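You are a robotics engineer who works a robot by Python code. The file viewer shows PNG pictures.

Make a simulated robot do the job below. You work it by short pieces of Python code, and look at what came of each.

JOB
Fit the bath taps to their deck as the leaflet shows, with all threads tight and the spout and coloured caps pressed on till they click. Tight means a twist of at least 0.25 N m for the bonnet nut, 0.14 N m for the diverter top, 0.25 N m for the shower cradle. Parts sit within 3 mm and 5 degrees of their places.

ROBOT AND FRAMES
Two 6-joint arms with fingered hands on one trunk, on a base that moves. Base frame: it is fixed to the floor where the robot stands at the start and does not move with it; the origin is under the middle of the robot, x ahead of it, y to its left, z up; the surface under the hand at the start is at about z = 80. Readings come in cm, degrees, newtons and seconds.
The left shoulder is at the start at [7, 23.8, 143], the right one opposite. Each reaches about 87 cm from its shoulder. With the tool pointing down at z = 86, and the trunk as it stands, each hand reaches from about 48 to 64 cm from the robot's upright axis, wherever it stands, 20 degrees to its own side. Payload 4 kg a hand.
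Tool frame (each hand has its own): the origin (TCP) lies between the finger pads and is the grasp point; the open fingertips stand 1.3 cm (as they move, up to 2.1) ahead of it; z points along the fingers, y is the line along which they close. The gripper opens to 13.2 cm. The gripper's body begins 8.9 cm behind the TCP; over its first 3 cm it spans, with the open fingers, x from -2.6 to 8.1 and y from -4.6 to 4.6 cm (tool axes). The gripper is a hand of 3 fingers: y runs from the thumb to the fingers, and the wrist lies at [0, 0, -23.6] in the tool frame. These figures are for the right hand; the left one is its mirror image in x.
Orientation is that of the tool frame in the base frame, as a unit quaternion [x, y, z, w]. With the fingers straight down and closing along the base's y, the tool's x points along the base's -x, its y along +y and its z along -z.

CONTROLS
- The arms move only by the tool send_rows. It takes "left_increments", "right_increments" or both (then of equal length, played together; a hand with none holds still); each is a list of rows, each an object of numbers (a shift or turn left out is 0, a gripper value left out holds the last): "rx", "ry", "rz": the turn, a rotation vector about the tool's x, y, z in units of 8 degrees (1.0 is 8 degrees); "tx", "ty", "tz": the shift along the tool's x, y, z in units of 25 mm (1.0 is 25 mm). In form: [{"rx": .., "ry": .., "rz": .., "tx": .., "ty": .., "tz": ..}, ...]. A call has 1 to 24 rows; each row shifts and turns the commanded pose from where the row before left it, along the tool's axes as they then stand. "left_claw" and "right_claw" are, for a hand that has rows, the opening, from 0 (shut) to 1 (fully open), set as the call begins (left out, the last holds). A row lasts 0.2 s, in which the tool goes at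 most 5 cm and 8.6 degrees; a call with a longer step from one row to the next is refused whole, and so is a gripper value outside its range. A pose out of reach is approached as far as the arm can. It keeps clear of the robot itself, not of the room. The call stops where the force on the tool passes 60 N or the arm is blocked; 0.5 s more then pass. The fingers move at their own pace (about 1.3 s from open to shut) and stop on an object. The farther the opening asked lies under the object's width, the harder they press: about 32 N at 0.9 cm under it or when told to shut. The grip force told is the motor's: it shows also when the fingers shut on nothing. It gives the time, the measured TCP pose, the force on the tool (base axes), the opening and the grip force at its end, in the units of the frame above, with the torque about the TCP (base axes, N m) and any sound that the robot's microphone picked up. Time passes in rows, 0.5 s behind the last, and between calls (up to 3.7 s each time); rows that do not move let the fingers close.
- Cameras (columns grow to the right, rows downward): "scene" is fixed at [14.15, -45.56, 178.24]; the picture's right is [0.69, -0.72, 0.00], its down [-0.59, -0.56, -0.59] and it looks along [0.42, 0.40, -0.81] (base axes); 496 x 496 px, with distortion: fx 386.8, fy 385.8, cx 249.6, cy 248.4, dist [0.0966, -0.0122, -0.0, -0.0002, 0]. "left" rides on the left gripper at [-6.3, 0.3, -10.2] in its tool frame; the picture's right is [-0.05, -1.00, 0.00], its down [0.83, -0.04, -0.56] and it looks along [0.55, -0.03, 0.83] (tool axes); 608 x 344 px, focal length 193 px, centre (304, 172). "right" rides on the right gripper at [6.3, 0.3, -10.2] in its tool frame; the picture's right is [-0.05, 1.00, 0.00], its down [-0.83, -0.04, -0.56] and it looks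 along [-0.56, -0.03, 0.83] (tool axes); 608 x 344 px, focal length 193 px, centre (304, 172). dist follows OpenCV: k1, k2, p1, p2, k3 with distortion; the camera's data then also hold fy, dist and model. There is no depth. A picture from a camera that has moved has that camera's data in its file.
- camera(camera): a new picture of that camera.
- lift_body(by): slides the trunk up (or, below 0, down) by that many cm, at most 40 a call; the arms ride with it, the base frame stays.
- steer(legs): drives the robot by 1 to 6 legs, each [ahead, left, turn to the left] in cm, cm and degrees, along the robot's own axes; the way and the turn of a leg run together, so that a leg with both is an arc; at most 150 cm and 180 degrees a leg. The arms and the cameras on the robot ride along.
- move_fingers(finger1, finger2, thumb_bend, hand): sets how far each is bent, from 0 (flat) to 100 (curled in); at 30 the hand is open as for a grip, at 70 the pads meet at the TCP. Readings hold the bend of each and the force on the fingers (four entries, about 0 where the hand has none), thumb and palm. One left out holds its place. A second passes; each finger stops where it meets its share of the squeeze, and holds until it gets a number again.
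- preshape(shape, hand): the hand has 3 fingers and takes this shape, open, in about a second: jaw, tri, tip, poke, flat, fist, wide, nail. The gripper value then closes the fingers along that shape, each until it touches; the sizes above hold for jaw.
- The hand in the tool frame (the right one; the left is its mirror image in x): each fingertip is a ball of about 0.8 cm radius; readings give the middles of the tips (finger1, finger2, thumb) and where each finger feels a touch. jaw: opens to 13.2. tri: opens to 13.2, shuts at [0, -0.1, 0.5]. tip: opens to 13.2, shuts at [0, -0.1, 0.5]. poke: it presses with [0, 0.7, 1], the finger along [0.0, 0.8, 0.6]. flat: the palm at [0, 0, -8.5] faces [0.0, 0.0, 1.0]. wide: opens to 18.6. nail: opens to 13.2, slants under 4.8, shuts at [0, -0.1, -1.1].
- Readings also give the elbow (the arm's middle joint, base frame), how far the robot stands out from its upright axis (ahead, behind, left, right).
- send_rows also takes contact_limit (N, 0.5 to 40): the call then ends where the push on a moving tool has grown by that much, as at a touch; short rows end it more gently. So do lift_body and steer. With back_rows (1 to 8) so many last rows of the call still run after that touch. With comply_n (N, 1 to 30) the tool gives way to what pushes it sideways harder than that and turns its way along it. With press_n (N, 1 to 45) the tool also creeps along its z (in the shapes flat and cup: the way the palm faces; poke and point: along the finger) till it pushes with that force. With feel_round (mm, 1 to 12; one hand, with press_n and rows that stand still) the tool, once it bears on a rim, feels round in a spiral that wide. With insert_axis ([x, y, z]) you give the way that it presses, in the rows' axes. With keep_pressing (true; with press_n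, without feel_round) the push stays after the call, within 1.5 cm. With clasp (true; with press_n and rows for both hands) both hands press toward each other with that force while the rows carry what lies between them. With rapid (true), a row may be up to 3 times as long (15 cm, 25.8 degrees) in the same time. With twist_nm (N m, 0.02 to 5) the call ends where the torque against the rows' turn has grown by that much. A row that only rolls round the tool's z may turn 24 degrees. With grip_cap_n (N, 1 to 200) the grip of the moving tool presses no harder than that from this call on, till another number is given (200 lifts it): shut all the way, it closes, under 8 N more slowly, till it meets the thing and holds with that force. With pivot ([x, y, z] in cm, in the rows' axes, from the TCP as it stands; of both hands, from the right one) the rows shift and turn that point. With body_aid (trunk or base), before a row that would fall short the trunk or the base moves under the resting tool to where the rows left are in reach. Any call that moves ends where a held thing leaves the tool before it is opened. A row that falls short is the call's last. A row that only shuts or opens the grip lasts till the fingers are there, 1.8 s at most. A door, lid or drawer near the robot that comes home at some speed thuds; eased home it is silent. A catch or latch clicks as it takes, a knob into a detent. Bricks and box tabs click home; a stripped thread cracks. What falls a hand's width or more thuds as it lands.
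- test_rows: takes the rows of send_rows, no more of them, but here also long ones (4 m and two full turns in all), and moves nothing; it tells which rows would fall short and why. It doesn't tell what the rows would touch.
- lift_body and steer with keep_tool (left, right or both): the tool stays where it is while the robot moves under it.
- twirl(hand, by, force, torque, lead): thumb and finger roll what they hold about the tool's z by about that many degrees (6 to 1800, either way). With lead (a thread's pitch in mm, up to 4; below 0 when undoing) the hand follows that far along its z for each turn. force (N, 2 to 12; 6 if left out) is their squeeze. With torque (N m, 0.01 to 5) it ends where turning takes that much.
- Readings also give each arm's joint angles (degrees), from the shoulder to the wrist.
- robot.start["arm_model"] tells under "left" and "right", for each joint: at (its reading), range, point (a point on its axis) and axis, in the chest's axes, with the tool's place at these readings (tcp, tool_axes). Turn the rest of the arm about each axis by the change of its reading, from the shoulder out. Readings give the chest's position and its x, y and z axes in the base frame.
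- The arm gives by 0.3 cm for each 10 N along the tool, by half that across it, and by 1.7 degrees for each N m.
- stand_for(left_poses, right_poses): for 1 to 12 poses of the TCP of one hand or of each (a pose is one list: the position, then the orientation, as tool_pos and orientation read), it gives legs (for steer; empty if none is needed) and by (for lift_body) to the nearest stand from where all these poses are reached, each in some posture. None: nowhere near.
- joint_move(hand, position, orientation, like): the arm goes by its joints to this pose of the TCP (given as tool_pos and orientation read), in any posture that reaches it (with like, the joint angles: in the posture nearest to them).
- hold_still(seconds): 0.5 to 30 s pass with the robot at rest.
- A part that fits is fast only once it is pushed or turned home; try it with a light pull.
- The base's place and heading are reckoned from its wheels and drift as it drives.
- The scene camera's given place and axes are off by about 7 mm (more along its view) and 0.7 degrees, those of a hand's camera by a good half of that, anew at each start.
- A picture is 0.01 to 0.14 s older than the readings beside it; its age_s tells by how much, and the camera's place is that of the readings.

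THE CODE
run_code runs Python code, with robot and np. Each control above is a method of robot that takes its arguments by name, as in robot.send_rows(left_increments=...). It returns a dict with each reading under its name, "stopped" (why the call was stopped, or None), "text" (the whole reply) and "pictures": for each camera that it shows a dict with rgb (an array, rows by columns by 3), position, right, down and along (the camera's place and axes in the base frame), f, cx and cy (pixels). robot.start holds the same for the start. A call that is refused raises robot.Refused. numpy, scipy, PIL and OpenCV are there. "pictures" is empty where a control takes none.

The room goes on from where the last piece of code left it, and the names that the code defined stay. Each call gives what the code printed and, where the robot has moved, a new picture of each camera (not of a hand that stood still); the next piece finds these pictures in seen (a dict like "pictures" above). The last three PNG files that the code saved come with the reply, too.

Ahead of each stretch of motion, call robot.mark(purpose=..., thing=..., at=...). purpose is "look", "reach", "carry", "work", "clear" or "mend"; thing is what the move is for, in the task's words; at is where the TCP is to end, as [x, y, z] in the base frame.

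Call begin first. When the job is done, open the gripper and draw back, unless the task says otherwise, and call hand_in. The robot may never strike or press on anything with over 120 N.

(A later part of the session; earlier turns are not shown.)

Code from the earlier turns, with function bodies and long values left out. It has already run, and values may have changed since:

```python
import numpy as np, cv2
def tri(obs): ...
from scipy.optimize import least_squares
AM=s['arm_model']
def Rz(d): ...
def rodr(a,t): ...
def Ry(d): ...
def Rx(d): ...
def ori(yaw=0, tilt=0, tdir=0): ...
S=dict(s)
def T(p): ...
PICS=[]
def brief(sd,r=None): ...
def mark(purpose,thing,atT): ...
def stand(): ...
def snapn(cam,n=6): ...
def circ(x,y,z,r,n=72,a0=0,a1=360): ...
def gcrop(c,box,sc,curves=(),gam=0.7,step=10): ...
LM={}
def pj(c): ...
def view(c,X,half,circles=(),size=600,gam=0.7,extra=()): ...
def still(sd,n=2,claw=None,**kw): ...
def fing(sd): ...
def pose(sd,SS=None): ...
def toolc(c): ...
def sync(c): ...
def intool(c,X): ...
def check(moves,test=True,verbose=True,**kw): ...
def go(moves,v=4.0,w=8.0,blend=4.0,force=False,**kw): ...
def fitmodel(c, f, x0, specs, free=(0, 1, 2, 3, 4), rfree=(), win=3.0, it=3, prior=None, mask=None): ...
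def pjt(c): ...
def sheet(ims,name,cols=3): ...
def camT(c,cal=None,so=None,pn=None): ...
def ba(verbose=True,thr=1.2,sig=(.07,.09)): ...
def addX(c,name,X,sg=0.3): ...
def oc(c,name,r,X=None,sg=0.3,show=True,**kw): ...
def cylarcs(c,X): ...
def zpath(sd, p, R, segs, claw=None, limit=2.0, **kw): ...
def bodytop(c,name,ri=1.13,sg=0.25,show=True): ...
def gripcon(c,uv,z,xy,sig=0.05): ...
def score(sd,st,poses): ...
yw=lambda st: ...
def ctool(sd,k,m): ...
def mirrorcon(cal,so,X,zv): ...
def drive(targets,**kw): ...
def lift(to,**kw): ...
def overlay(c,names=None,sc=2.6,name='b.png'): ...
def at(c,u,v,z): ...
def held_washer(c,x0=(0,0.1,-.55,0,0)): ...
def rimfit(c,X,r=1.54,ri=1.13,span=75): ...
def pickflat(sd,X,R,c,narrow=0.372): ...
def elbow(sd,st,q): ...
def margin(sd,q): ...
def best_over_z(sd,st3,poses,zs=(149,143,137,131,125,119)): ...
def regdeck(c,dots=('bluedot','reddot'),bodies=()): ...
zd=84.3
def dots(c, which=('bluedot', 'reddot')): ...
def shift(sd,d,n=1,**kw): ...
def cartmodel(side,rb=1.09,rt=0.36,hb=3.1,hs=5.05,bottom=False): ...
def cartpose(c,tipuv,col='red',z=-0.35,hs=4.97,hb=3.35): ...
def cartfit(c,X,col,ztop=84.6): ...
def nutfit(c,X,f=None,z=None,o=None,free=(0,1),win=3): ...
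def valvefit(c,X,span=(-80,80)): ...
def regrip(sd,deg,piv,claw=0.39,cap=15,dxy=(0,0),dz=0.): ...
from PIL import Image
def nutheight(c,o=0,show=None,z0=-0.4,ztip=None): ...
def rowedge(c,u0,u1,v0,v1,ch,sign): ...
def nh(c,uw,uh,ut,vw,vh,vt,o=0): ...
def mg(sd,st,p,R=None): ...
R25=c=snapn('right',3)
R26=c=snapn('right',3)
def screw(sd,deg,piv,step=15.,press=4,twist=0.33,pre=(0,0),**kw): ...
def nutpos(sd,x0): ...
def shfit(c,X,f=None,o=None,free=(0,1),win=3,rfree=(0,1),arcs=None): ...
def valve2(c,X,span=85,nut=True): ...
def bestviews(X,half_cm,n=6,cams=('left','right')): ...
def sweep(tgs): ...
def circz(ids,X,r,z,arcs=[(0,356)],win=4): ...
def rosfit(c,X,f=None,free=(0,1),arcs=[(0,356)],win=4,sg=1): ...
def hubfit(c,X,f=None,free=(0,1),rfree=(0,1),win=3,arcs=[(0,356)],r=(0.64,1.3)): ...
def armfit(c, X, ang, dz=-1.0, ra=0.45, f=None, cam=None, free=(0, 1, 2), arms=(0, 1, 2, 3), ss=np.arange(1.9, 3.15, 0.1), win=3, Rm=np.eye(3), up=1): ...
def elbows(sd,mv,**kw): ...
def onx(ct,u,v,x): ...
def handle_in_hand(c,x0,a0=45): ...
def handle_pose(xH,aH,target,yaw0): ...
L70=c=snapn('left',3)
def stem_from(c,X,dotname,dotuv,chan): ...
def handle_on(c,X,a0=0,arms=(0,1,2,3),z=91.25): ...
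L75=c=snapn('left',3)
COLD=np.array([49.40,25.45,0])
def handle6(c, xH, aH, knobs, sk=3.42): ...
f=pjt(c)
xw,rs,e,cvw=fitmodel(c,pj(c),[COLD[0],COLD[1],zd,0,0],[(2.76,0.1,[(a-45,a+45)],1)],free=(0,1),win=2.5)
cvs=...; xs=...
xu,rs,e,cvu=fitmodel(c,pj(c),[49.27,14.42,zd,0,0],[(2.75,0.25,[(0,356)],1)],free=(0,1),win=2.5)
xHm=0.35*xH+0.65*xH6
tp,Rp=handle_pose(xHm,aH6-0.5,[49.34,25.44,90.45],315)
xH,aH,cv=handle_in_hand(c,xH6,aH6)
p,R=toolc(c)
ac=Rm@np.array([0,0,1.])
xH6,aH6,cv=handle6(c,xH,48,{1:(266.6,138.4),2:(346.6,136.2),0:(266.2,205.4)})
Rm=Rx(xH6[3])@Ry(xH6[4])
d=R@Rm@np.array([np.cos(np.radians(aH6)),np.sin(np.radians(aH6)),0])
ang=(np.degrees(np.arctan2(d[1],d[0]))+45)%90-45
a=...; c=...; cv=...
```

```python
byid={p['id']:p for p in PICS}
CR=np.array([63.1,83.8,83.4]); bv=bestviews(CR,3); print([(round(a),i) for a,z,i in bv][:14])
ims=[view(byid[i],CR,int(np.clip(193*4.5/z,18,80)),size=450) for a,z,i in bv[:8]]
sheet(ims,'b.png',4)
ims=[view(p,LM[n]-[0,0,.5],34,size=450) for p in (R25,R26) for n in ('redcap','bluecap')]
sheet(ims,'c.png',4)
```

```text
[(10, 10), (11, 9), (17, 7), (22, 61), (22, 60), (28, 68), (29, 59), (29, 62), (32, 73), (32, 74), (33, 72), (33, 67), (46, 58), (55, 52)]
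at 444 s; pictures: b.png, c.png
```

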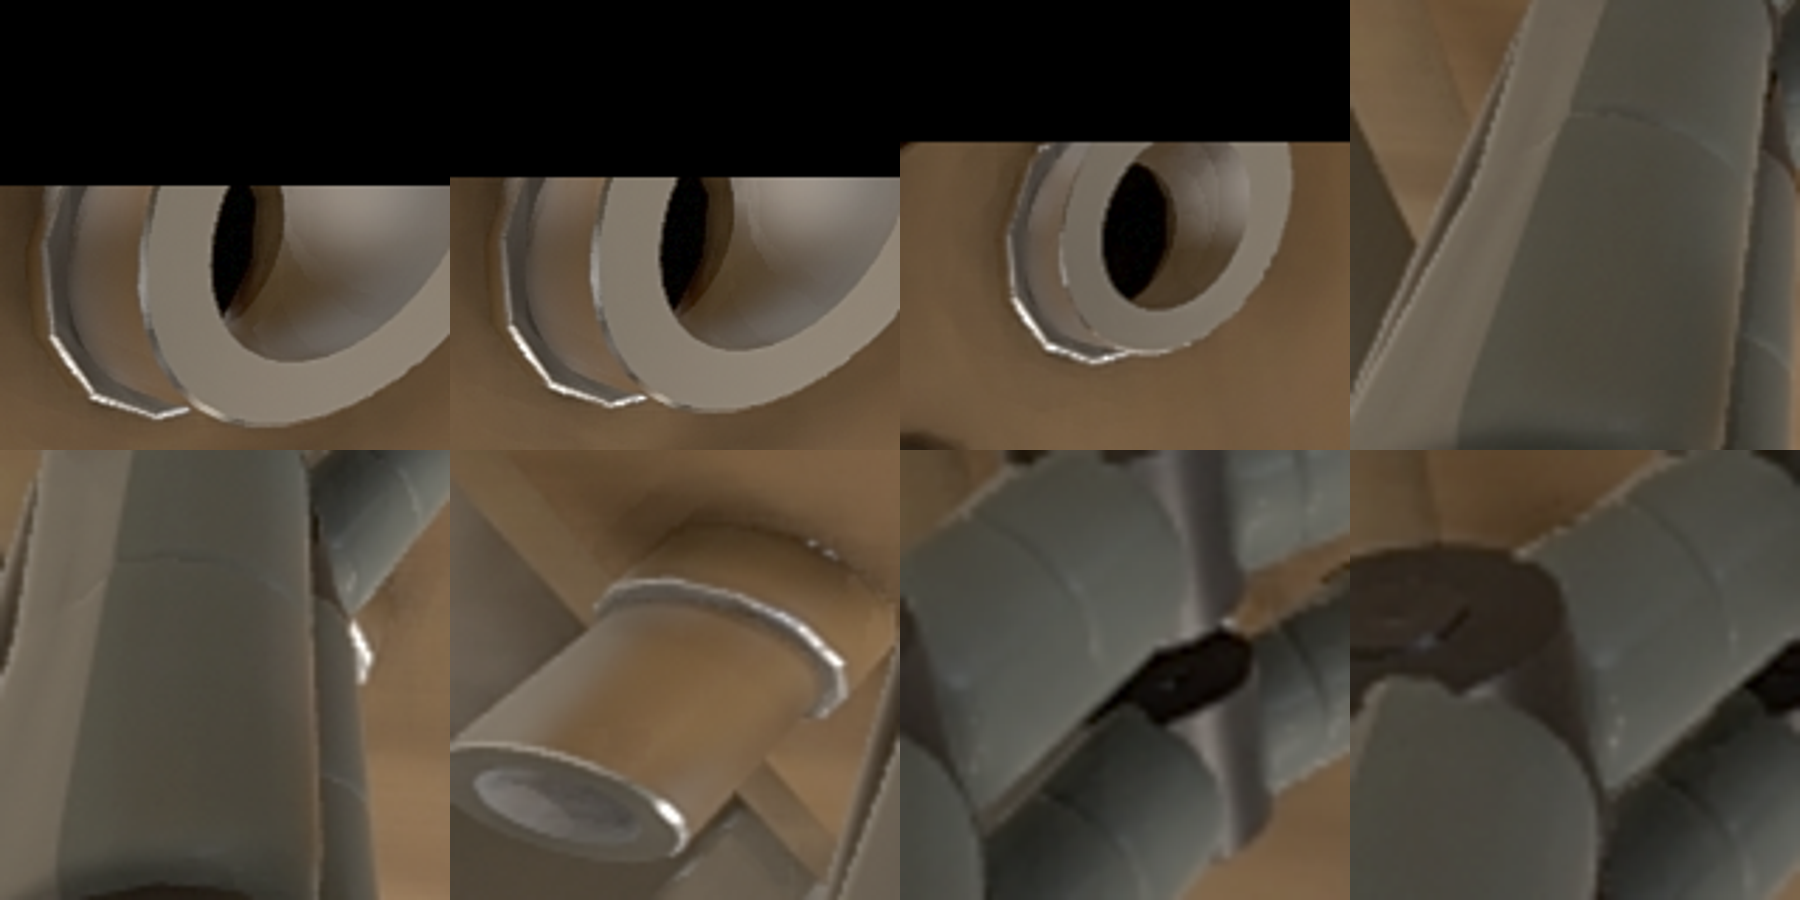

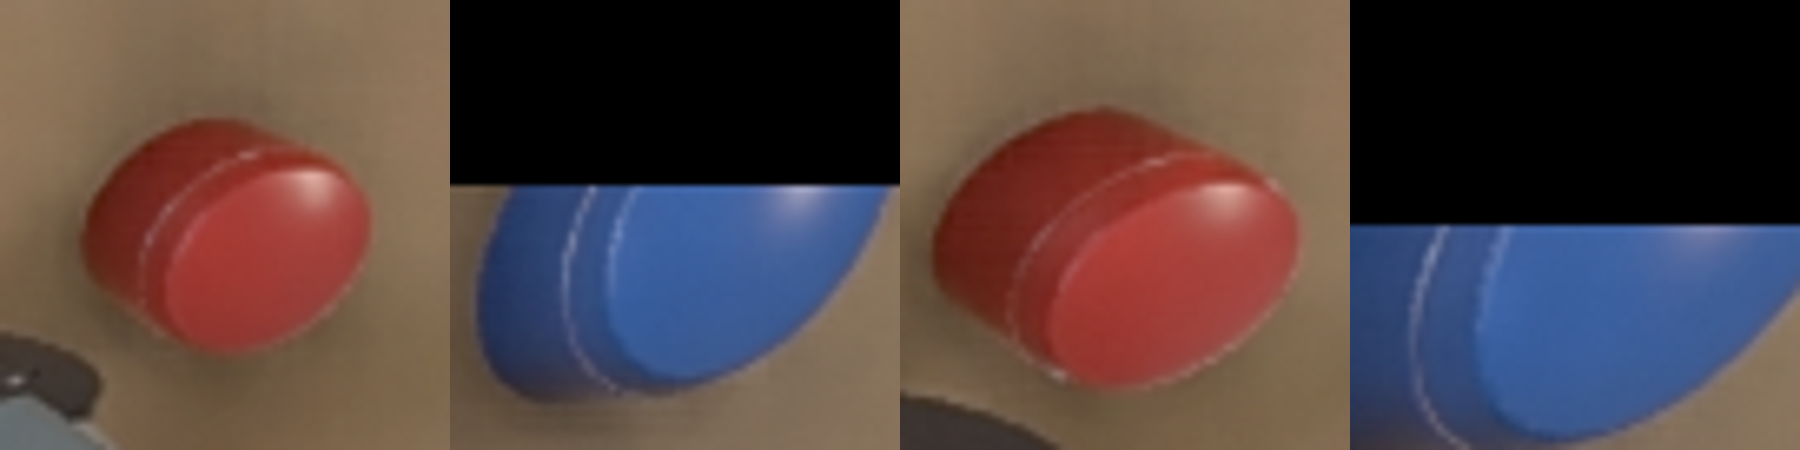

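```python
c7,c68,c9=byid[7],byid[68],byid[9]
def back(cc,X,half,size,px,py):
    uv=pj(cc)(X)[0]; b=[int(uv[0]-half),int(uv[1]-half)]; return b[0]+px*2*half/size,b[1]+py*2*half/size
hs={i:int(np.clip(193*4.5/z,18,80)) for a,z,i in bv}
u7=back(c7,CR,hs[7],450,1176-900,222); u68=back(c68,CR,hs[68],450,558-450,803-450)
print(tri([(camT(c7),*u7),(camT(c68),*u68)]))
Xc=tri([(camT(c7),*u7),(camT(c68),*u68)])[0]; ims=[]; obs=[]
for cc in (c7,c9,c68):
    x,rs,e,cv=fitmodel(cc,pj(cc),[*Xc,0,0],[(1.3,0,[(0,356)],0),(1.95,0,[(0,356)],0)],free=(0,1),rfree=(0,1),win=4,mask=lambda e:(e[:,1]>3)*1.0); print(x[:3],rs,e)
    uv=pj(cc)(x[:3])[0]; obs.append((camT(cc),*uv))
    ims.append(view(cc,x[:3]-[0,0,1.5],hs[cc['id']],extra=cv+[pj(cc)(circ(x[0],x[1],z,2.25,48)) for z in (81.25,82.6)],size=600))
print(tri(obs)); sheet(ims,'b.png',3)
st=stand()
for yaw in (180,200,270):
    for cz in (149,146,143):
        print(yaw,cz,[(z,mg('left',(*st[:3],cz),(Xc[0],Xc[1],z),ori(yaw))[1].round(0).tolist()) for z in (85,89)])
```

```text
(array([63.04, 83.64, 85.9 ]), [np.float64(0.03668268515213408), np.float64(0.036682685152142666)])
[63.02 83.63 85.9 ] [1.19 1.86] 0.0867322288734787
[62.98 83.64 85.9 ] [1.22 1.86] 0.01538836824298926
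[62.85 83.7  85.9 ] [1.22 1.84] 0.09520749966168836
(array([62.97, 83.63, 85.94]), [np.float64(0.0401908821577303), np.float64(0.024472360703120102), np.float64(0.0449072375490718)])
180 149 [(85, [-38.0, 55.0, 0.0, 54.0, 90.0, -40.0, -87.0]), (89, [-53.0, 65.0, 0.0, 65.0, 101.0, -34.0, -82.0])]
180 146 [(85, [-49.0, 62.0, 0.0, 63.0, 98.0, -36.0, -82.0]), (89, [-66.0, 86.0, 0.0, 72.0, 152.0, -20.0, -106.0])]
180 143 [(85, [-63.0, 73.0, 0.0, 70.0, 112.0, -28.0, -83.0]), (89, [-66.0, 89.0, 0.0, 67.0, 162.0, -30.0, -114.0])]
200 149 [(85, [-38.0, 55.0, 0.0, 54.0, 90.0, -40.0, -67.0]), (89, [-53.0, 65.0, 0.0, 65.0, 101.0, -34.0, -62.0])]
200 146 [(85, [-49.0, 62.0, 0.0, 63.0, 98.0, -36.0, -62.0]), (89, [-66.0, 86.0, 0.0, 72.0, 153.0, -20.0, -86.0])]
200 143 [(85, [-63.0, 73.0, 0.0, 70.0, 112.0, -28.0, -63.0]), (89, [-66.0, 89.0, 0.0, 67.0, 162.0, -30.0, -94.0])]
270 149 [(85, [-38.0, 55.0, 0.0, 54.0, 90.0, -40.0, 3.0]), (89, [-53.0, 65.0, 0.0, 65.0, 101.0, -34.0, 8.0])]
270 146 [(85, [-49.0, 62.0, 0.0, 63.0, 97.0, -36.0, 8.0]), (89, [-66.0, 86.0, 0.0, 73.0, 151.0, -20.0, -15.0])]
270 143 [(85, [-63.0, 73.0, 0.0, 70.0, 112.0, -28.0, 7.0]), (89, [-66.0, 89.0, 0.0, 67.0, 162.0, -30.0, -23.0])]
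at 444 s; pictures: b.png
```

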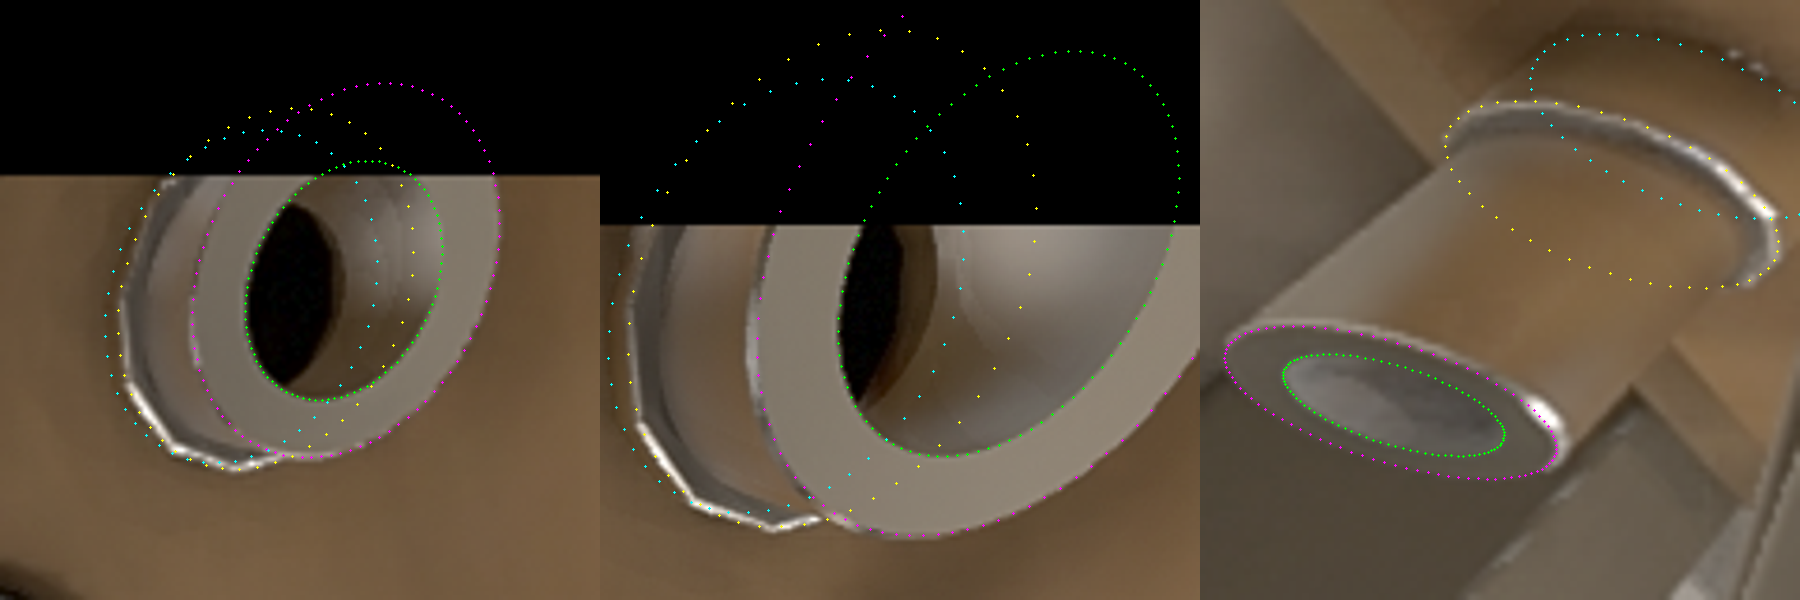

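```python
CR=np.array([62.97,83.63,85.93])
def elbowT(sd,q,st):
    # elbow in the table frame from joint angles at a stand
    am=AM[sd]; P=np.array(am['point'][3],float)
    for j in (2,1,0):
        P=np.array(am['point'][j])+rodr(np.array(am['axis'][j]),np.radians(q[j]-am['at'][j]))@(P-np.array(am['point'][j]))
    return Rz(st[2])@(P+[0.41,0,0])+[st[0],st[1],st[3]]
print(elbowT('left',np.array(S['left_joint angles']),stand()),T(S['left_elbow']))
for l0,h in [(49,-51.7),(45,-45),(42,-40),(42,-35),(45,-35),(40,-30),(44,-28)]:
    for cz in (149,143,139):
        s4=(4.4,l0,h,cz); o=[]
        for z in (85,89.5):
            m,q=mg('left',s4,(CR[0],CR[1],z),ori(270)); o.append((round(m),q[[0,1,3]].round(0).tolist(),elbowT('left',q,s4)[1].round(1)))
        print(l0,h,cz,o)
Image.fromarray(gcrop(L75,(300,0,608,300),4,step=20,gam=0.5)).save('b.png')
```

```text
[ 35.49  55.12 117.59] [ 35.4   55.23 117.93]
49 -51.7 149 [(20, [-38.0, 55.0, 54.0], np.float64(81.6)), (10, [-56.0, 67.0, 66.0], np.float64(83.3))]
49 -51.7 143 [(3, [-63.0, 72.0, 70.0], np.float64(82.8)), (-37, [-66.0, 89.0, 66.0], np.float64(77.4))]
49 -51.7 139 [(-37, [-66.0, 89.0, 67.0], np.float64(77.6)), (-27, [-66.0, 92.0, 63.0], np.float64(76.1))]
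45 -45 149 [(26, [-26.0, 53.0, 46.0], np.float64(79.0)), (16, [-42.0, 64.0, 61.0], np.float64(82.2))]
45 -45 143 [(12, [-48.0, 68.0, 64.0], np.float64(82.7)), (-29, [-66.0, 89.0, 69.0], np.float64(78.9))]
45 -45 139 [(-29, [-66.0, 89.0, 69.0], np.float64(79.0)), (-25, [-66.0, 94.0, 67.0], np.float64(77.3))]
42 -40 149 [(19, [-14.0, 51.0, 39.0], np.float64(76.1)), (20, [-30.0, 60.0, 55.0], np.float64(80.3))]
42 -40 143 [(16, [-35.0, 64.0, 59.0], np.float64(81.3)), (-4, [-61.0, 84.0, 69.0], np.float64(81.1))]
42 -40 139 [(0, [-55.0, 80.0, 68.0], np.float64(81.8)), (-23, [-66.0, 94.0, 69.0], np.float64(78.1))]
42 -35 149 [(19, [-5.0, 49.0, 39.0], np.float64(76.4)), (23, [-18.0, 57.0, 55.0], np.float64(80.8))]
42 -35 143 [(20, [-22.0, 60.0, 59.0], np.float64(82.0)), (8, [-37.0, 72.0, 69.0], np.float64(84.4))]
42 -35 139 [(9, [-35.0, 71.0, 68.0], np.float64(84.2)), (-22, [-65.0, 97.0, 74.0], np.float64(80.8))]
45 -35 149 [(27, [-8.0, 48.0, 47.0], np.float64(79.8)), (24, [-18.0, 56.0, 61.0], np.float64(83.8))]
45 -35 143 [(21, [-22.0, 59.0, 64.0], np.float64(84.9)), (8, [-35.0, 72.0, 74.0], np.float64(87.3))]
45 -35 139 [(10, [-33.0, 70.0, 73.0], np.float64(87.1)), (-22, [-65.0, 99.0, 79.0], np.float64(83.0))]
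40 -30 149 [(9, [8.0, 45.0, 29.0], np.float64(73.6)), (28, [-5.0, 52.0, 49.0], np.float64(78.4))]
40 -30 143 [(25, [-9.0, 55.0, 54.0], np.float64(79.6)), (16, [-19.0, 64.0, 65.0], np.float64(82.9))]
40 -30 139 [(17, [-18.0, 63.0, 64.0], np.float64(82.5)), (4, [-32.0, 76.0, 72.0], np.float64(84.8))]
44 -28 149 [(21, [6.0, 42.0, 41.0], np.float64(78.0)), (32, [-3.0, 48.0, 57.0], np.float64(81.9))]
44 -28 143 [(29, [-5.0, 51.0, 61.0], np.float64(83.0)), (21, [-12.0, 59.0, 71.0], np.float64(86.1))]
44 -28 139 [(22, [-12.0, 58.0, 70.0], np.float64(85.8)), (12, [-20.0, 68.0, 78.0], np.float64(88.5))]
at 444 s; pictures: b.png
```

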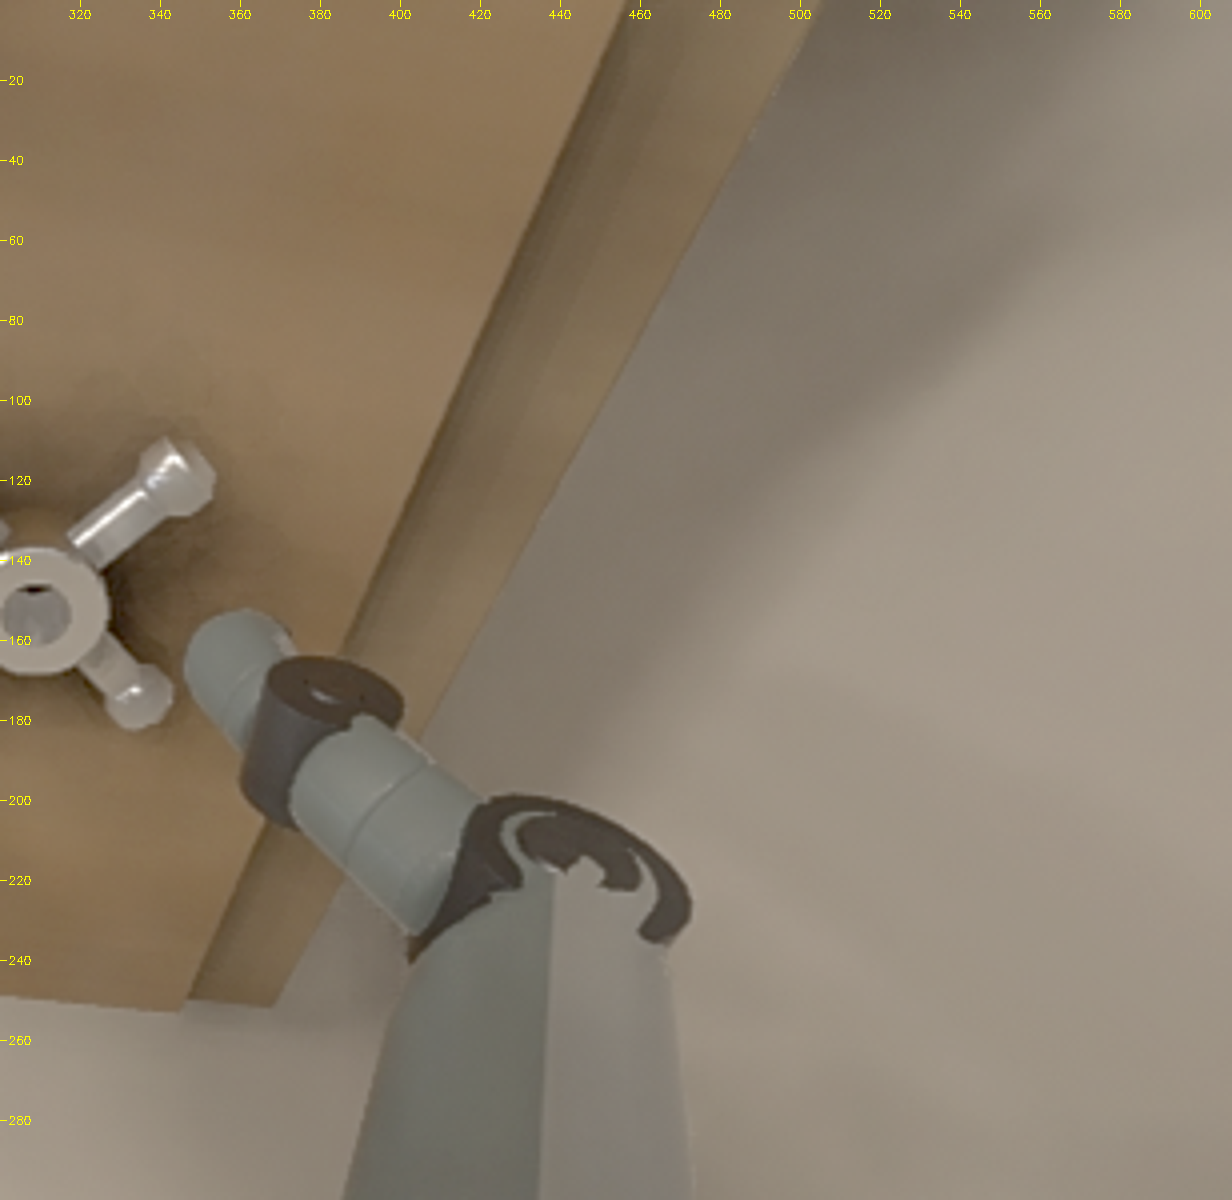

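```python
Rk=ori(270); gk=np.r_[CR[:2],85.2]-0.15*Rk[:,1]
mark('reach','shower cradle',gk)
mv={'left':[(np.array([58,45,97.]),ori(290)),(np.array([64,66,91.]),Rk),(gk+[0,-3,3.2],Rk),(gk+[0,0,2.6],Rk)]}
print(check(mv,blend=5))
qs,el=elbows('left',mv,blend=5); assert el[:,1].max()<84
r=go(mv,blend=5,claw=0.46)
L82=c=snapn('left',3)
def crfit(c,X,f=None,free=(0,1),win=4,rfree=()):
    return fitmodel(c,f or pj(c),[*X,0,0][:5],[(1.21,0,[(0,356)],0),(1.86,0,[(0,356)],0)],free=free,rfree=rfree,win=win)
x,rs,e,cv=crfit(c,CR,win=5,rfree=(0,1)); print(x[:3],rs,e,intool(c,x[:3]))
Image.fromarray(view(c,x[:3]-[0,0,1],60,extra=cv+[pj(c)(circ(x[0],x[1],z,2.2,48)) for z in (81.25,82.65)],size=800)).save('b.png')
```

```text
left 17 rows, ik 0.02 dq 10 end [-51.  63.   0.  64.  99. -35.   8.] min [-53.   8.   0.  64.  27. -99.   8.] max [  8.  68.   0. 105.  99. -34. 102.] elbow l 56.0 83.0 z 118.0
True
t=448.0 left T [62.87 83.64 87.86] yaw -90.0 tilt 0.2 F [ 0.25 -0.13  0.1 ] M [-0.01 -0.01 -0.04] w 6.03 g 0.0 q [-51.4, 63.4, 0.0, 64.2, 99.4, -34.3, 7.8] stop: None
[63.09 83.72 85.93] [1.21 1.88] 0.12075583236300969 [-0.05  0.29  1.97]
at 448 s; pictures: scene, left, b.png
```

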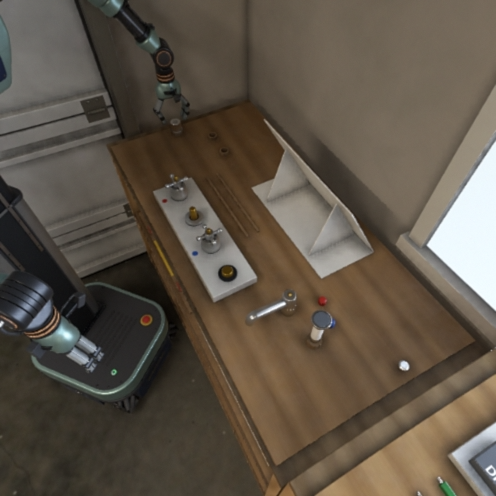

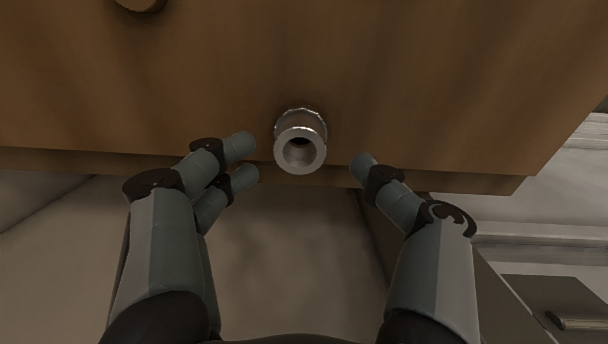

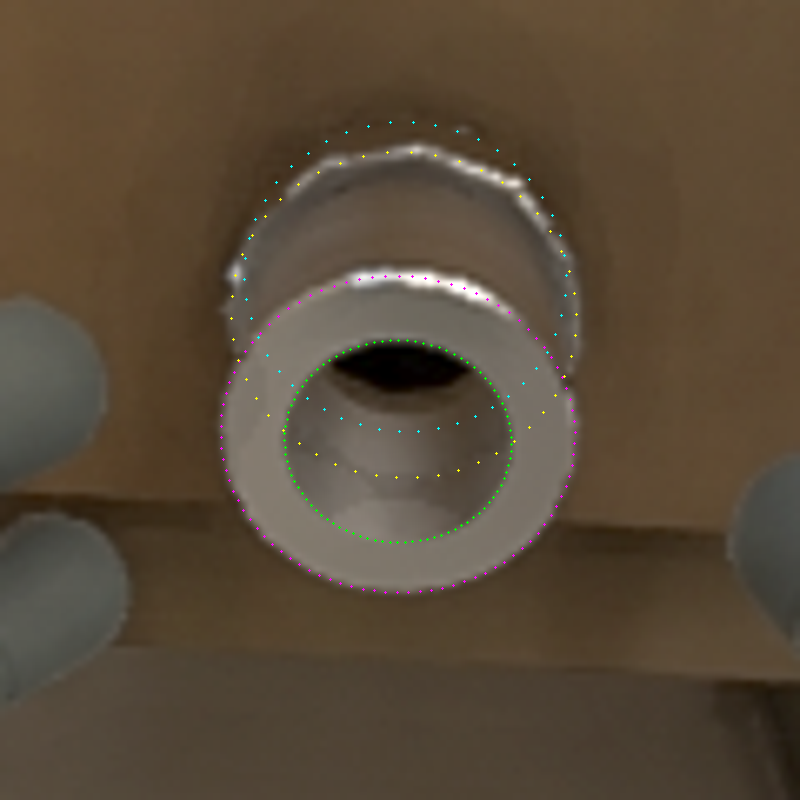

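```python
sync(c); X=x[:3].copy(); tp=np.r_[X[:2],85.2]-0.12*Rk[:,1]
r=go({'left':[(tp,Rk)]},v=1.2,contact_limit=3)
r=still('left',5,claw=0,grip_cap_n=15); fing('left')
L83=c=snapn('left',3)
xC,rs,e,cv=crfit(c,[0,0.12,-0.73],f=pjt(c),free=(0,1,2)); print(xC,e)
assert 2.9<S['left_gripper_width']<3.8 and S['left_finger_force']>12
mark('carry','shower cradle',[53,50.5,99.5])
p0=pose('left')[0]
mv={'left':[(p0+[0,-0.5,2.5],Rk),(np.array([65,68,90.]),Rk),(np.array([61,55,98.]),ori(250)),(np.array([54,49.5,99.5]),ori(230))]}
print(check(mv,blend=4)); qs,el=elbows('left',mv,blend=4); assert el[:,1].max()<84
r=go(mv,blend=4); fing('left')
L84=c=snapn('left',3); xC2,rs,e,cv2_=crfit(c,xC[:3],f=pjt(c),free=(0,1,2)); print(xC2,e)
sheet([gcrop(L83,(240,90,370,230),6,cv),gcrop(c,(240,90,370,230),6,cv2_)],'b.png',2)
RC=np.array([68.9,-5.2,82.8]); BC=np.array([67.0,-11.6,82.8])
for l0,h in [(26,46),(28,44),(28,46),(30,42),(30,44),(32,40),(32,42),(24,49),(34,39)]:
    print((l0,h),'hot',[round(mg('right',(4.3,l0,h,149),(49.56,49.47,z))[0]) for z in (93,96)],'red',[(cz,round(mg('right',(4.3,l0,h,cz),RC,ori(h-60))[0])) for cz in (146,143,140,137)],'blue',[(cz,round(mg('right',(4.3,l0,h,cz),BC,ori(h-60))[0])) for cz in (146,143,140,137)])
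```

```text
t=449.6 left T [63.03 83.49 84.94] yaw -90.0 tilt 0.2 F [-0.98 -0.21 -0.8 ] M [ 0.01 -0.01  0.  ] w 6.03 g 0.1 q [-40.5, 56.2, 0.0, 56.1, 90.8, -39.1, 4.6] stop: None
t=452.1 left T [63.02 83.49 84.91] yaw -90.0 tilt 0.2 F [-0.85  0.04 -0.1 ] M [ 0.04 -0.04  0.03] w 3.05 g 15.0 q [-40.5, 56.1, 0.0, 56.1, 90.7, -39.0, 4.7] stop: None
  > left_touch: [[-0.89, 1.75, 0.46], [1.01, 1.76, 0.49], [0.06, -1.68, 0.48]]
  tips [[-1.13, 2.23, 0.47], [1.17, 2.26, 0.48], [0.01, -2.27, 0.34]] ff [6.3, 7.0, 0.0, 0.0, 13.2, 0.1] bend [62.0, 61.0, 61.0]
[ 0.05  0.16 -0.97  0.    0.  ] 0.09739063108188847
left 13 rows, ik 0.02 dq 10 end [-26.  50.   0. 118.  44. -84.  33.] min [-49.  50.   0.  56.  44. -84.   5.] max [-26.  68.   0. 118.  93. -36.  49.] elbow l 79.0 83.0 z 129.0
True
t=455.6 left T [54.3  49.48 99.45] yaw -129.7 tilt 0.0 F [ 1.07 -0.7  -2.1 ] M [ 0.   -0.01  0.  ] w 3.07 g 15.2 q [-26.6, 50.3, 0.0, 117.9, 43.9, -82.5, 33.1] stop: None
  > left_touch: [[-1.0, 1.71, 0.5], [1.0, 1.8, 0.49], [0.14, -1.78, 0.37]]
  tips [[-1.13, 2.23, 0.47], [1.17, 2.26, 0.48], [0.01, -2.27, 0.34]] ff [6.0, 7.3, 0.0, 0.0, 12.8, 0.0] bend [62.0, 61.0, 61.0]
[ 0.08  0.16 -0.92  0.    0.  ] 0.12815747281084872
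(26, 46) hot [-1, -2] red [(146, 22), (143, 24), (140, 17), (137, 8)] blue [(146, 14), (143, 22), (140, 14), (137, 4)]
(28, 44) hot [-2, -3] red [(146, 17), (143, 25), (140, 19), (137, 11)] blue [(146, 5), (143, 22), (140, 16), (137, 7)]
(28, 46) hot [0, -1] red [(146, 18), (143, 23), (140, 17), (137, 8)] blue [(146, 4), (143, 21), (140, 15), (137, 6)]
(30, 42) hot [-3, -4] red [(146, 11), (143, 25), (140, 20), (137, 13)] blue [(146, -20), (143, 15), (140, 18), (137, 10)]
(30, 44) hot [-1, -1] red [(146, 11), (143, 25), (140, 18), (137, 10)] blue [(146, -20), (143, 15), (140, 17), (137, 9)]
(32, 40) hot [-3, -4] red [(146, 0), (143, 20), (140, 22), (137, 15)] blue [(146, -22), (143, 6), (140, 20), (137, 13)]
(32, 42) hot [-1, -2] red [(146, 1), (143, 20), (140, 20), (137, 13)] blue [(146, -21), (143, 6), (140, 19), (137, 11)]
(24, 49) hot [0, 0] red [(146, 26), (143, 22), (140, 14), (137, 3)] blue [(146, 20), (143, 20), (140, 12), (137, -1)]
(34, 39) hot [-2, -3] red [(146, -21), (143, 13), (140, 23), (137, 17)] blue [(146, -24), (143, -20), (140, 14), (137, 15)]
at 456 s; pictures: scene, left, b.png
```

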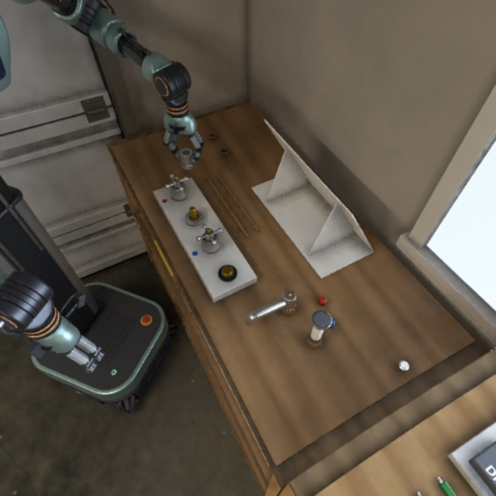

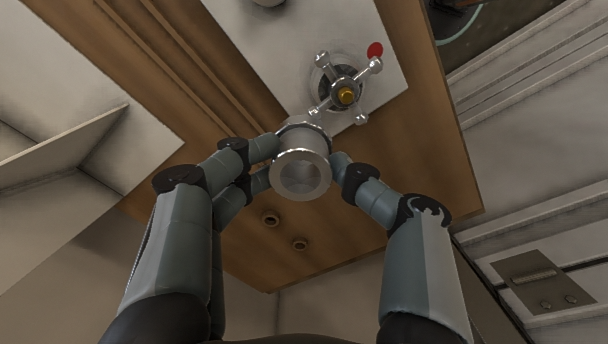

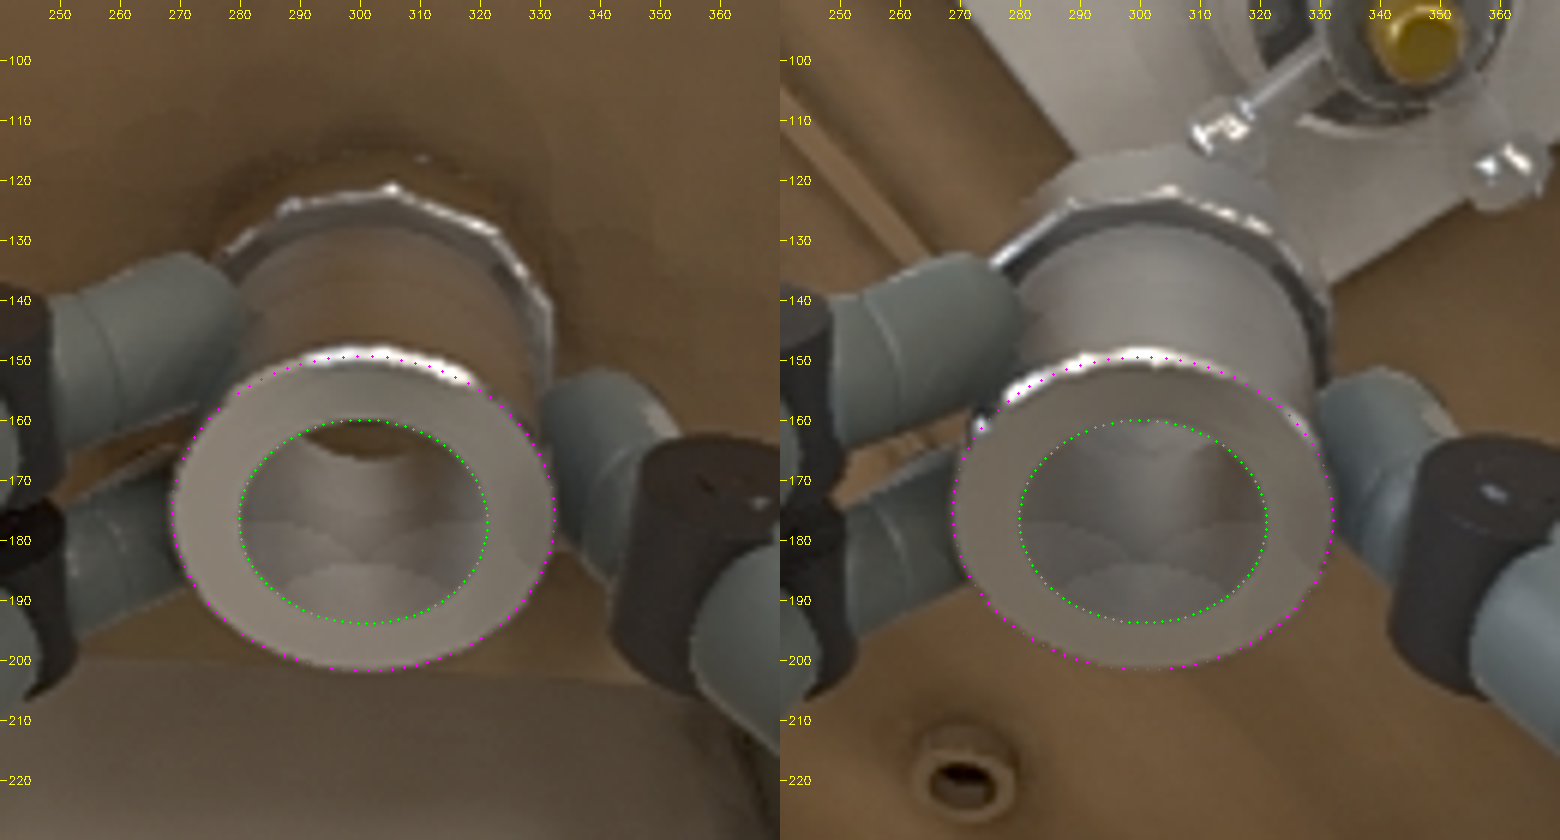

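```python
pathR=[(68.9,-5.2,86),(70,3,89),(67,14,93),(62,26,95.5),(55,40,96)]
for l0,h in [(28,49),(28,50),(26,52),(30,48),(30,49),(27,51)]:
    s3=(4.3,l0,h)
    print((l0,h),'hot',[round(mg('right',(*s3,149),(49.56,49.47,z))[0]) for z in (93,96)],'hot145',[round(mg('right',(*s3,145),(49.56,49.47,z))[0]) for z in (93,96)],'cold',[round(mg('right',(*s3,cz),(49.4,25.4,96))[0]) for cz in (149,145)],'red',[(cz,[round(mg('right',(*s3,cz),RC+[0,0,dz],ori(h-60))[0]) for dz in (0,3)]) for cz in (146,144,142)],'blue',[(cz,[round(mg('right',(*s3,cz),BC+[0,0,dz],ori(h-60))[0]) for dz in (0,3)]) for cz in (146,144,142)],'path',[[round(mg('right',(*s3,cz),p,ori(h-60))[0]) for p in pathR] for cz in (149,145)])
```

```text
(28, 49) hot [3, 3] hot145 [3, 2] cold [26, 19] red [(146, [17, 22]), (144, [24, 17]), (142, [19, 11])] blue [(146, [2, 20]), (144, [16, 17]), (142, [19, 11])] path [[18, 24, 23, 32, 16], [19, 14, 12, 30, 10]]
(28, 50) hot [5, 4] hot145 [4, 4] cold [25, 19] red [(146, [17, 21]), (144, [23, 16]), (142, [19, 11])] blue [(146, [0, 20]), (144, [15, 17]), (142, [19, 11])] path [[18, 23, 21, 34, 17], [18, 13, 8, 28, 10]]
(26, 52) hot [5, 5] hot145 [5, 4] cold [26, 19] red [(146, [22, 20]), (144, [22, 15]), (142, [18, 9])] blue [(146, [11, 20]), (144, [21, 15]), (142, [18, 9])] path [[23, 22, 20, 34, 17], [17, 11, 7, 28, 10]]
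(30, 48) hot [4, 4] hot145 [3, 3] cold [25, 19] red [(146, [11, 22]), (144, [21, 18]), (142, [20, 12])] blue [(146, [-21, 13]), (144, [7, 18]), (142, [18, 13])] path [[12, 24, 22, 34, 17], [20, 15, 10, 29, 10]]
(30, 49) hot [5, 5] hot145 [5, 4] cold [25, 18] red [(146, [10, 22]), (144, [21, 17]), (142, [20, 12])] blue [(146, [-21, 12]), (144, [6, 18]), (142, [17, 13])] path [[12, 23, 20, 34, 17], [19, 13, 6, 26, 11]]
(27, 51) hot [5, 5] hot145 [4, 4] cold [26, 19] red [(146, [20, 21]), (144, [23, 16]), (142, [18, 10])] blue [(146, [6, 21]), (144, [18, 16]), (142, [19, 10])] path [[20, 23, 21, 34, 17], [18, 12, 7, 28, 10]]
at 456 s; pictures: none, as the robot has not moved
```

```python
tg=[(4.0,31,-38),(4.3,27,51)]
sweep(tg)
```

```text
Lel loc [  1.  49. 129.] f -33.0 42.8 l 58.0 78.6 end [-33.   58.  129.4]
Rel loc [  8. -25. 117.] f -10.0 28.5 l 4.0 27.3 end [ 28.5  17.5 117. ]
L loc [31. 39. 99.] f -7.0 54.3 l 43.1 77.4 end [-7.  75.5 99.4]
R loc [ 39. -24. 100.] f 9.5 49.8 l -12.3 41.9 end [ 47.9  41.9 100.4]
base loc [0. 0. 0.] f 3.3 4.5 l 27.0 48.9 end [ 4.3 27.   0. ]
at 456 s; pictures: none, as the robot has not moved
```

```python
mark('reach','red cap',[68.9,-5.2,82.8])
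r=drive(tg); r=lift(145.2); brief('left')
R41=c=snapn('right',3); C10=snapn('scene',2)
overlay(c)
```

```text
stand [  4.24  27.07  51.21 148.88] stop: None
  > left_touch: [[-0.89, 1.78, 0.53], [1.03, 1.76, 0.47], [0.16, -1.67, 0.42]]
chest 145.3 stop: None
  > left_touch: [[-0.92, 1.65, 0.55], [1.06, 1.83, 0.54], [0.05, -1.74, 0.41]]
t=462.0 left T [-7.24 75.27 95.71] yaw -26.9 tilt 0.1 F [-0.15  0.48 -3.  ] M [-0.01  0.01  0.01] w 3.07 g 14.9 q [-26.6, 50.4, 0.0, 117.9, 44.0, -82.4, 33.1] stop: None
at 462 s; pictures: scene, right, left, b.png
```

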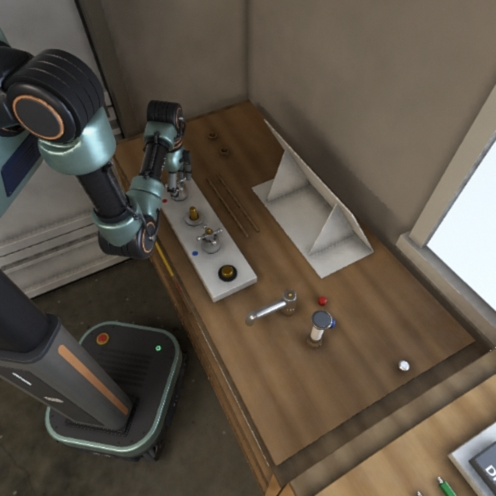

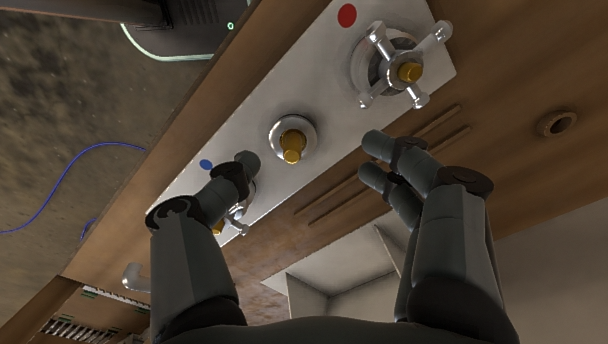

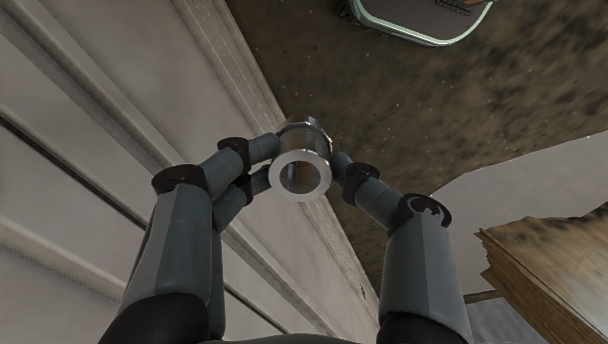

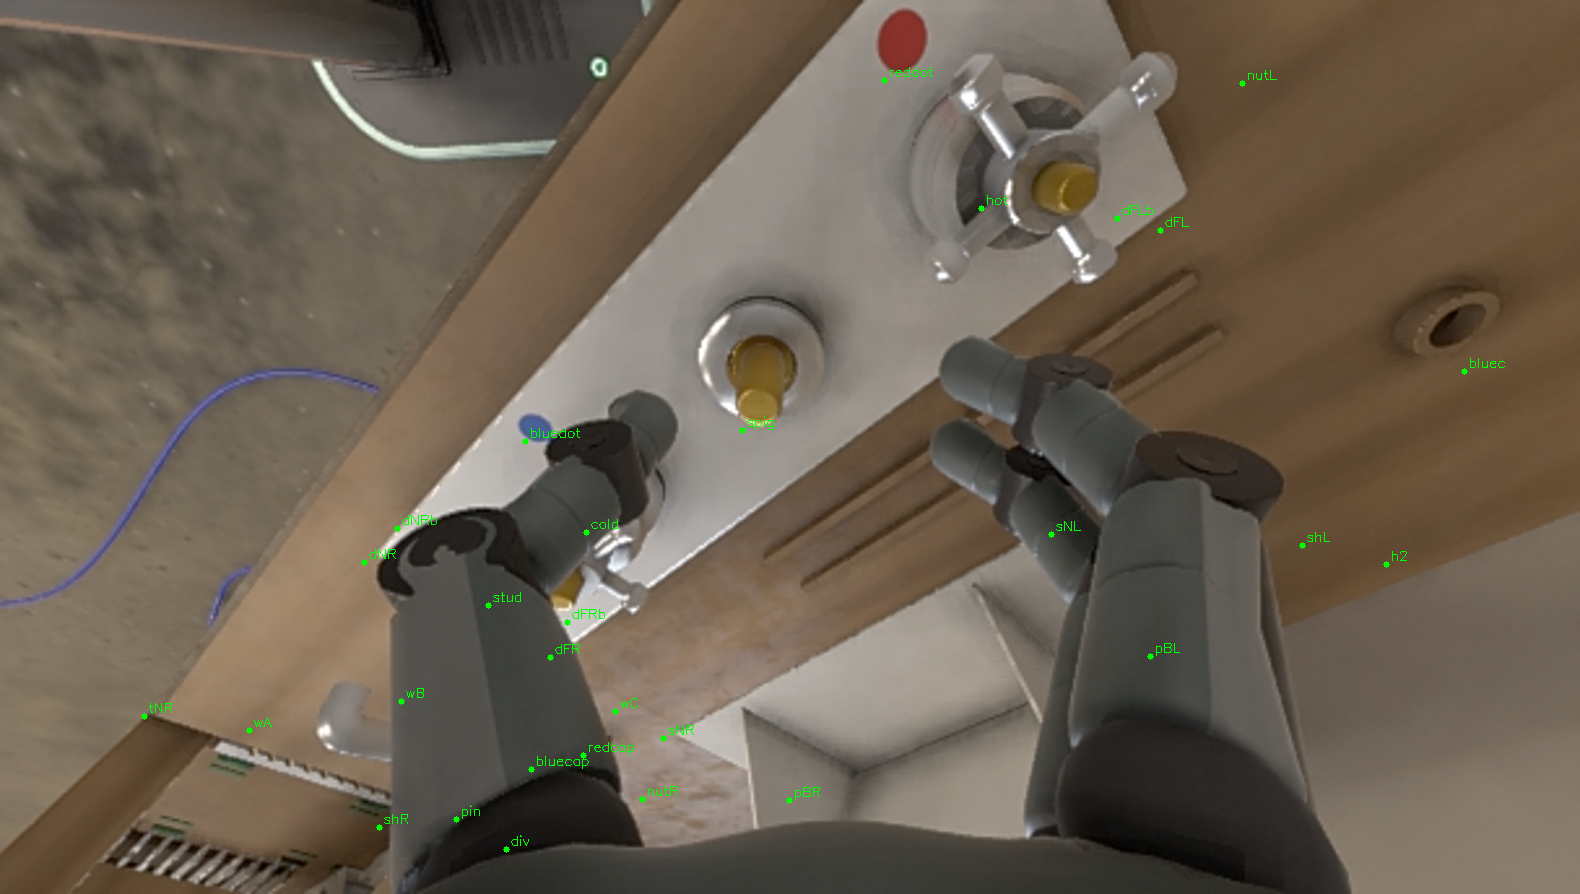

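```python
ims=[]
oc(c,'reddot',.87,X=at(c,902/2.6,39/2.6,84.32),sign=1,chan=(0,1,1),sg=.2,win=.35)
oc(c,'spig',.8,X=at(c,758/2.6,405/2.6,89.75),sg=.4,win=.25)
X0=at(c,535/2.6,428/2.6,84.32); a=cylarcs(c,X0)
xb,rs,e,cv=fitmodel(c,pj(c),[*X0,0,0],[(0.88,0,[(70,290)],1,(1,.5,0))],free=(0,1),win=2); print(xb,e); addX(c,'bluedot',xb[:3],0.3); ims.append(view(c,xb[:3],12,extra=cv,size=300))
ba(verbose=False); print(stand()); brief('right')
X,a,cv=handle_on(c,[49.56,49.47],z=91.35); ims.append(view(c,X,55,extra=cv,size=300))
# caps
for cc in (R25,R26):
    X0=at(cc,*(np.array(pj(cc)(LM['redcap'])[0])),82.7)
    a=cylarcs(cc,LM['redcap'])
    xb,rs,e,cvb=fitmodel(cc,pj(cc),[68.9,-5.3,81.25,0,0],[(1.3,0,[(a+100,a+260)],1,(0,1,1))],free=(0,1),rfree=(0,),win=5); print('foot',xb[:3],rs,e)
    ims.append(view(cc,xb[:3]+[0,0,.7],30,extra=cvb+[pj(cc)(circ(xb[0],xb[1],z,rs[0],40)) for z in (82.25,82.65)],size=300))
sheet([np.array(Image.fromarray(i).resize((600,600),Image.BICUBIC)) for i in ims],'b.png',3)
```

```text
146 reddot [43.85 50.61 84.32] d [ 0.08 -0.03] r 0.88 e 0.005
146 spig [49.07 38.72 89.75] d [ 0.01 -0.03] r 0.76 e 0.026
[44.12 26.65 84.32  0.    0.  ] 0.04779348210408273
(np.float64(4.330407806951121), np.float64(26.63231172681643), np.float64(50.164983294936235), 145.3)
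t=462.0 right T [48.17 40.62 96.84] yaw -40.0 tilt 0.4 F [-0.32  0.01 -0.4 ] M [-0.02  0.03  0.  ] w 6.59 g 0.1 q [-4.0, 2.3, 0.0, 112.9, 2.3, -108.4, 1.1] stop: None
hub [49.5  49.48 91.35] 0.42 arms at 2.3 1.0
foot [68.99 -5.21 81.25] [1.12] 0.06716727595744185
foot [69.11 -5.14 81.25] [1.13] 0.07142304187057263
at 462 s; pictures: b.png
```

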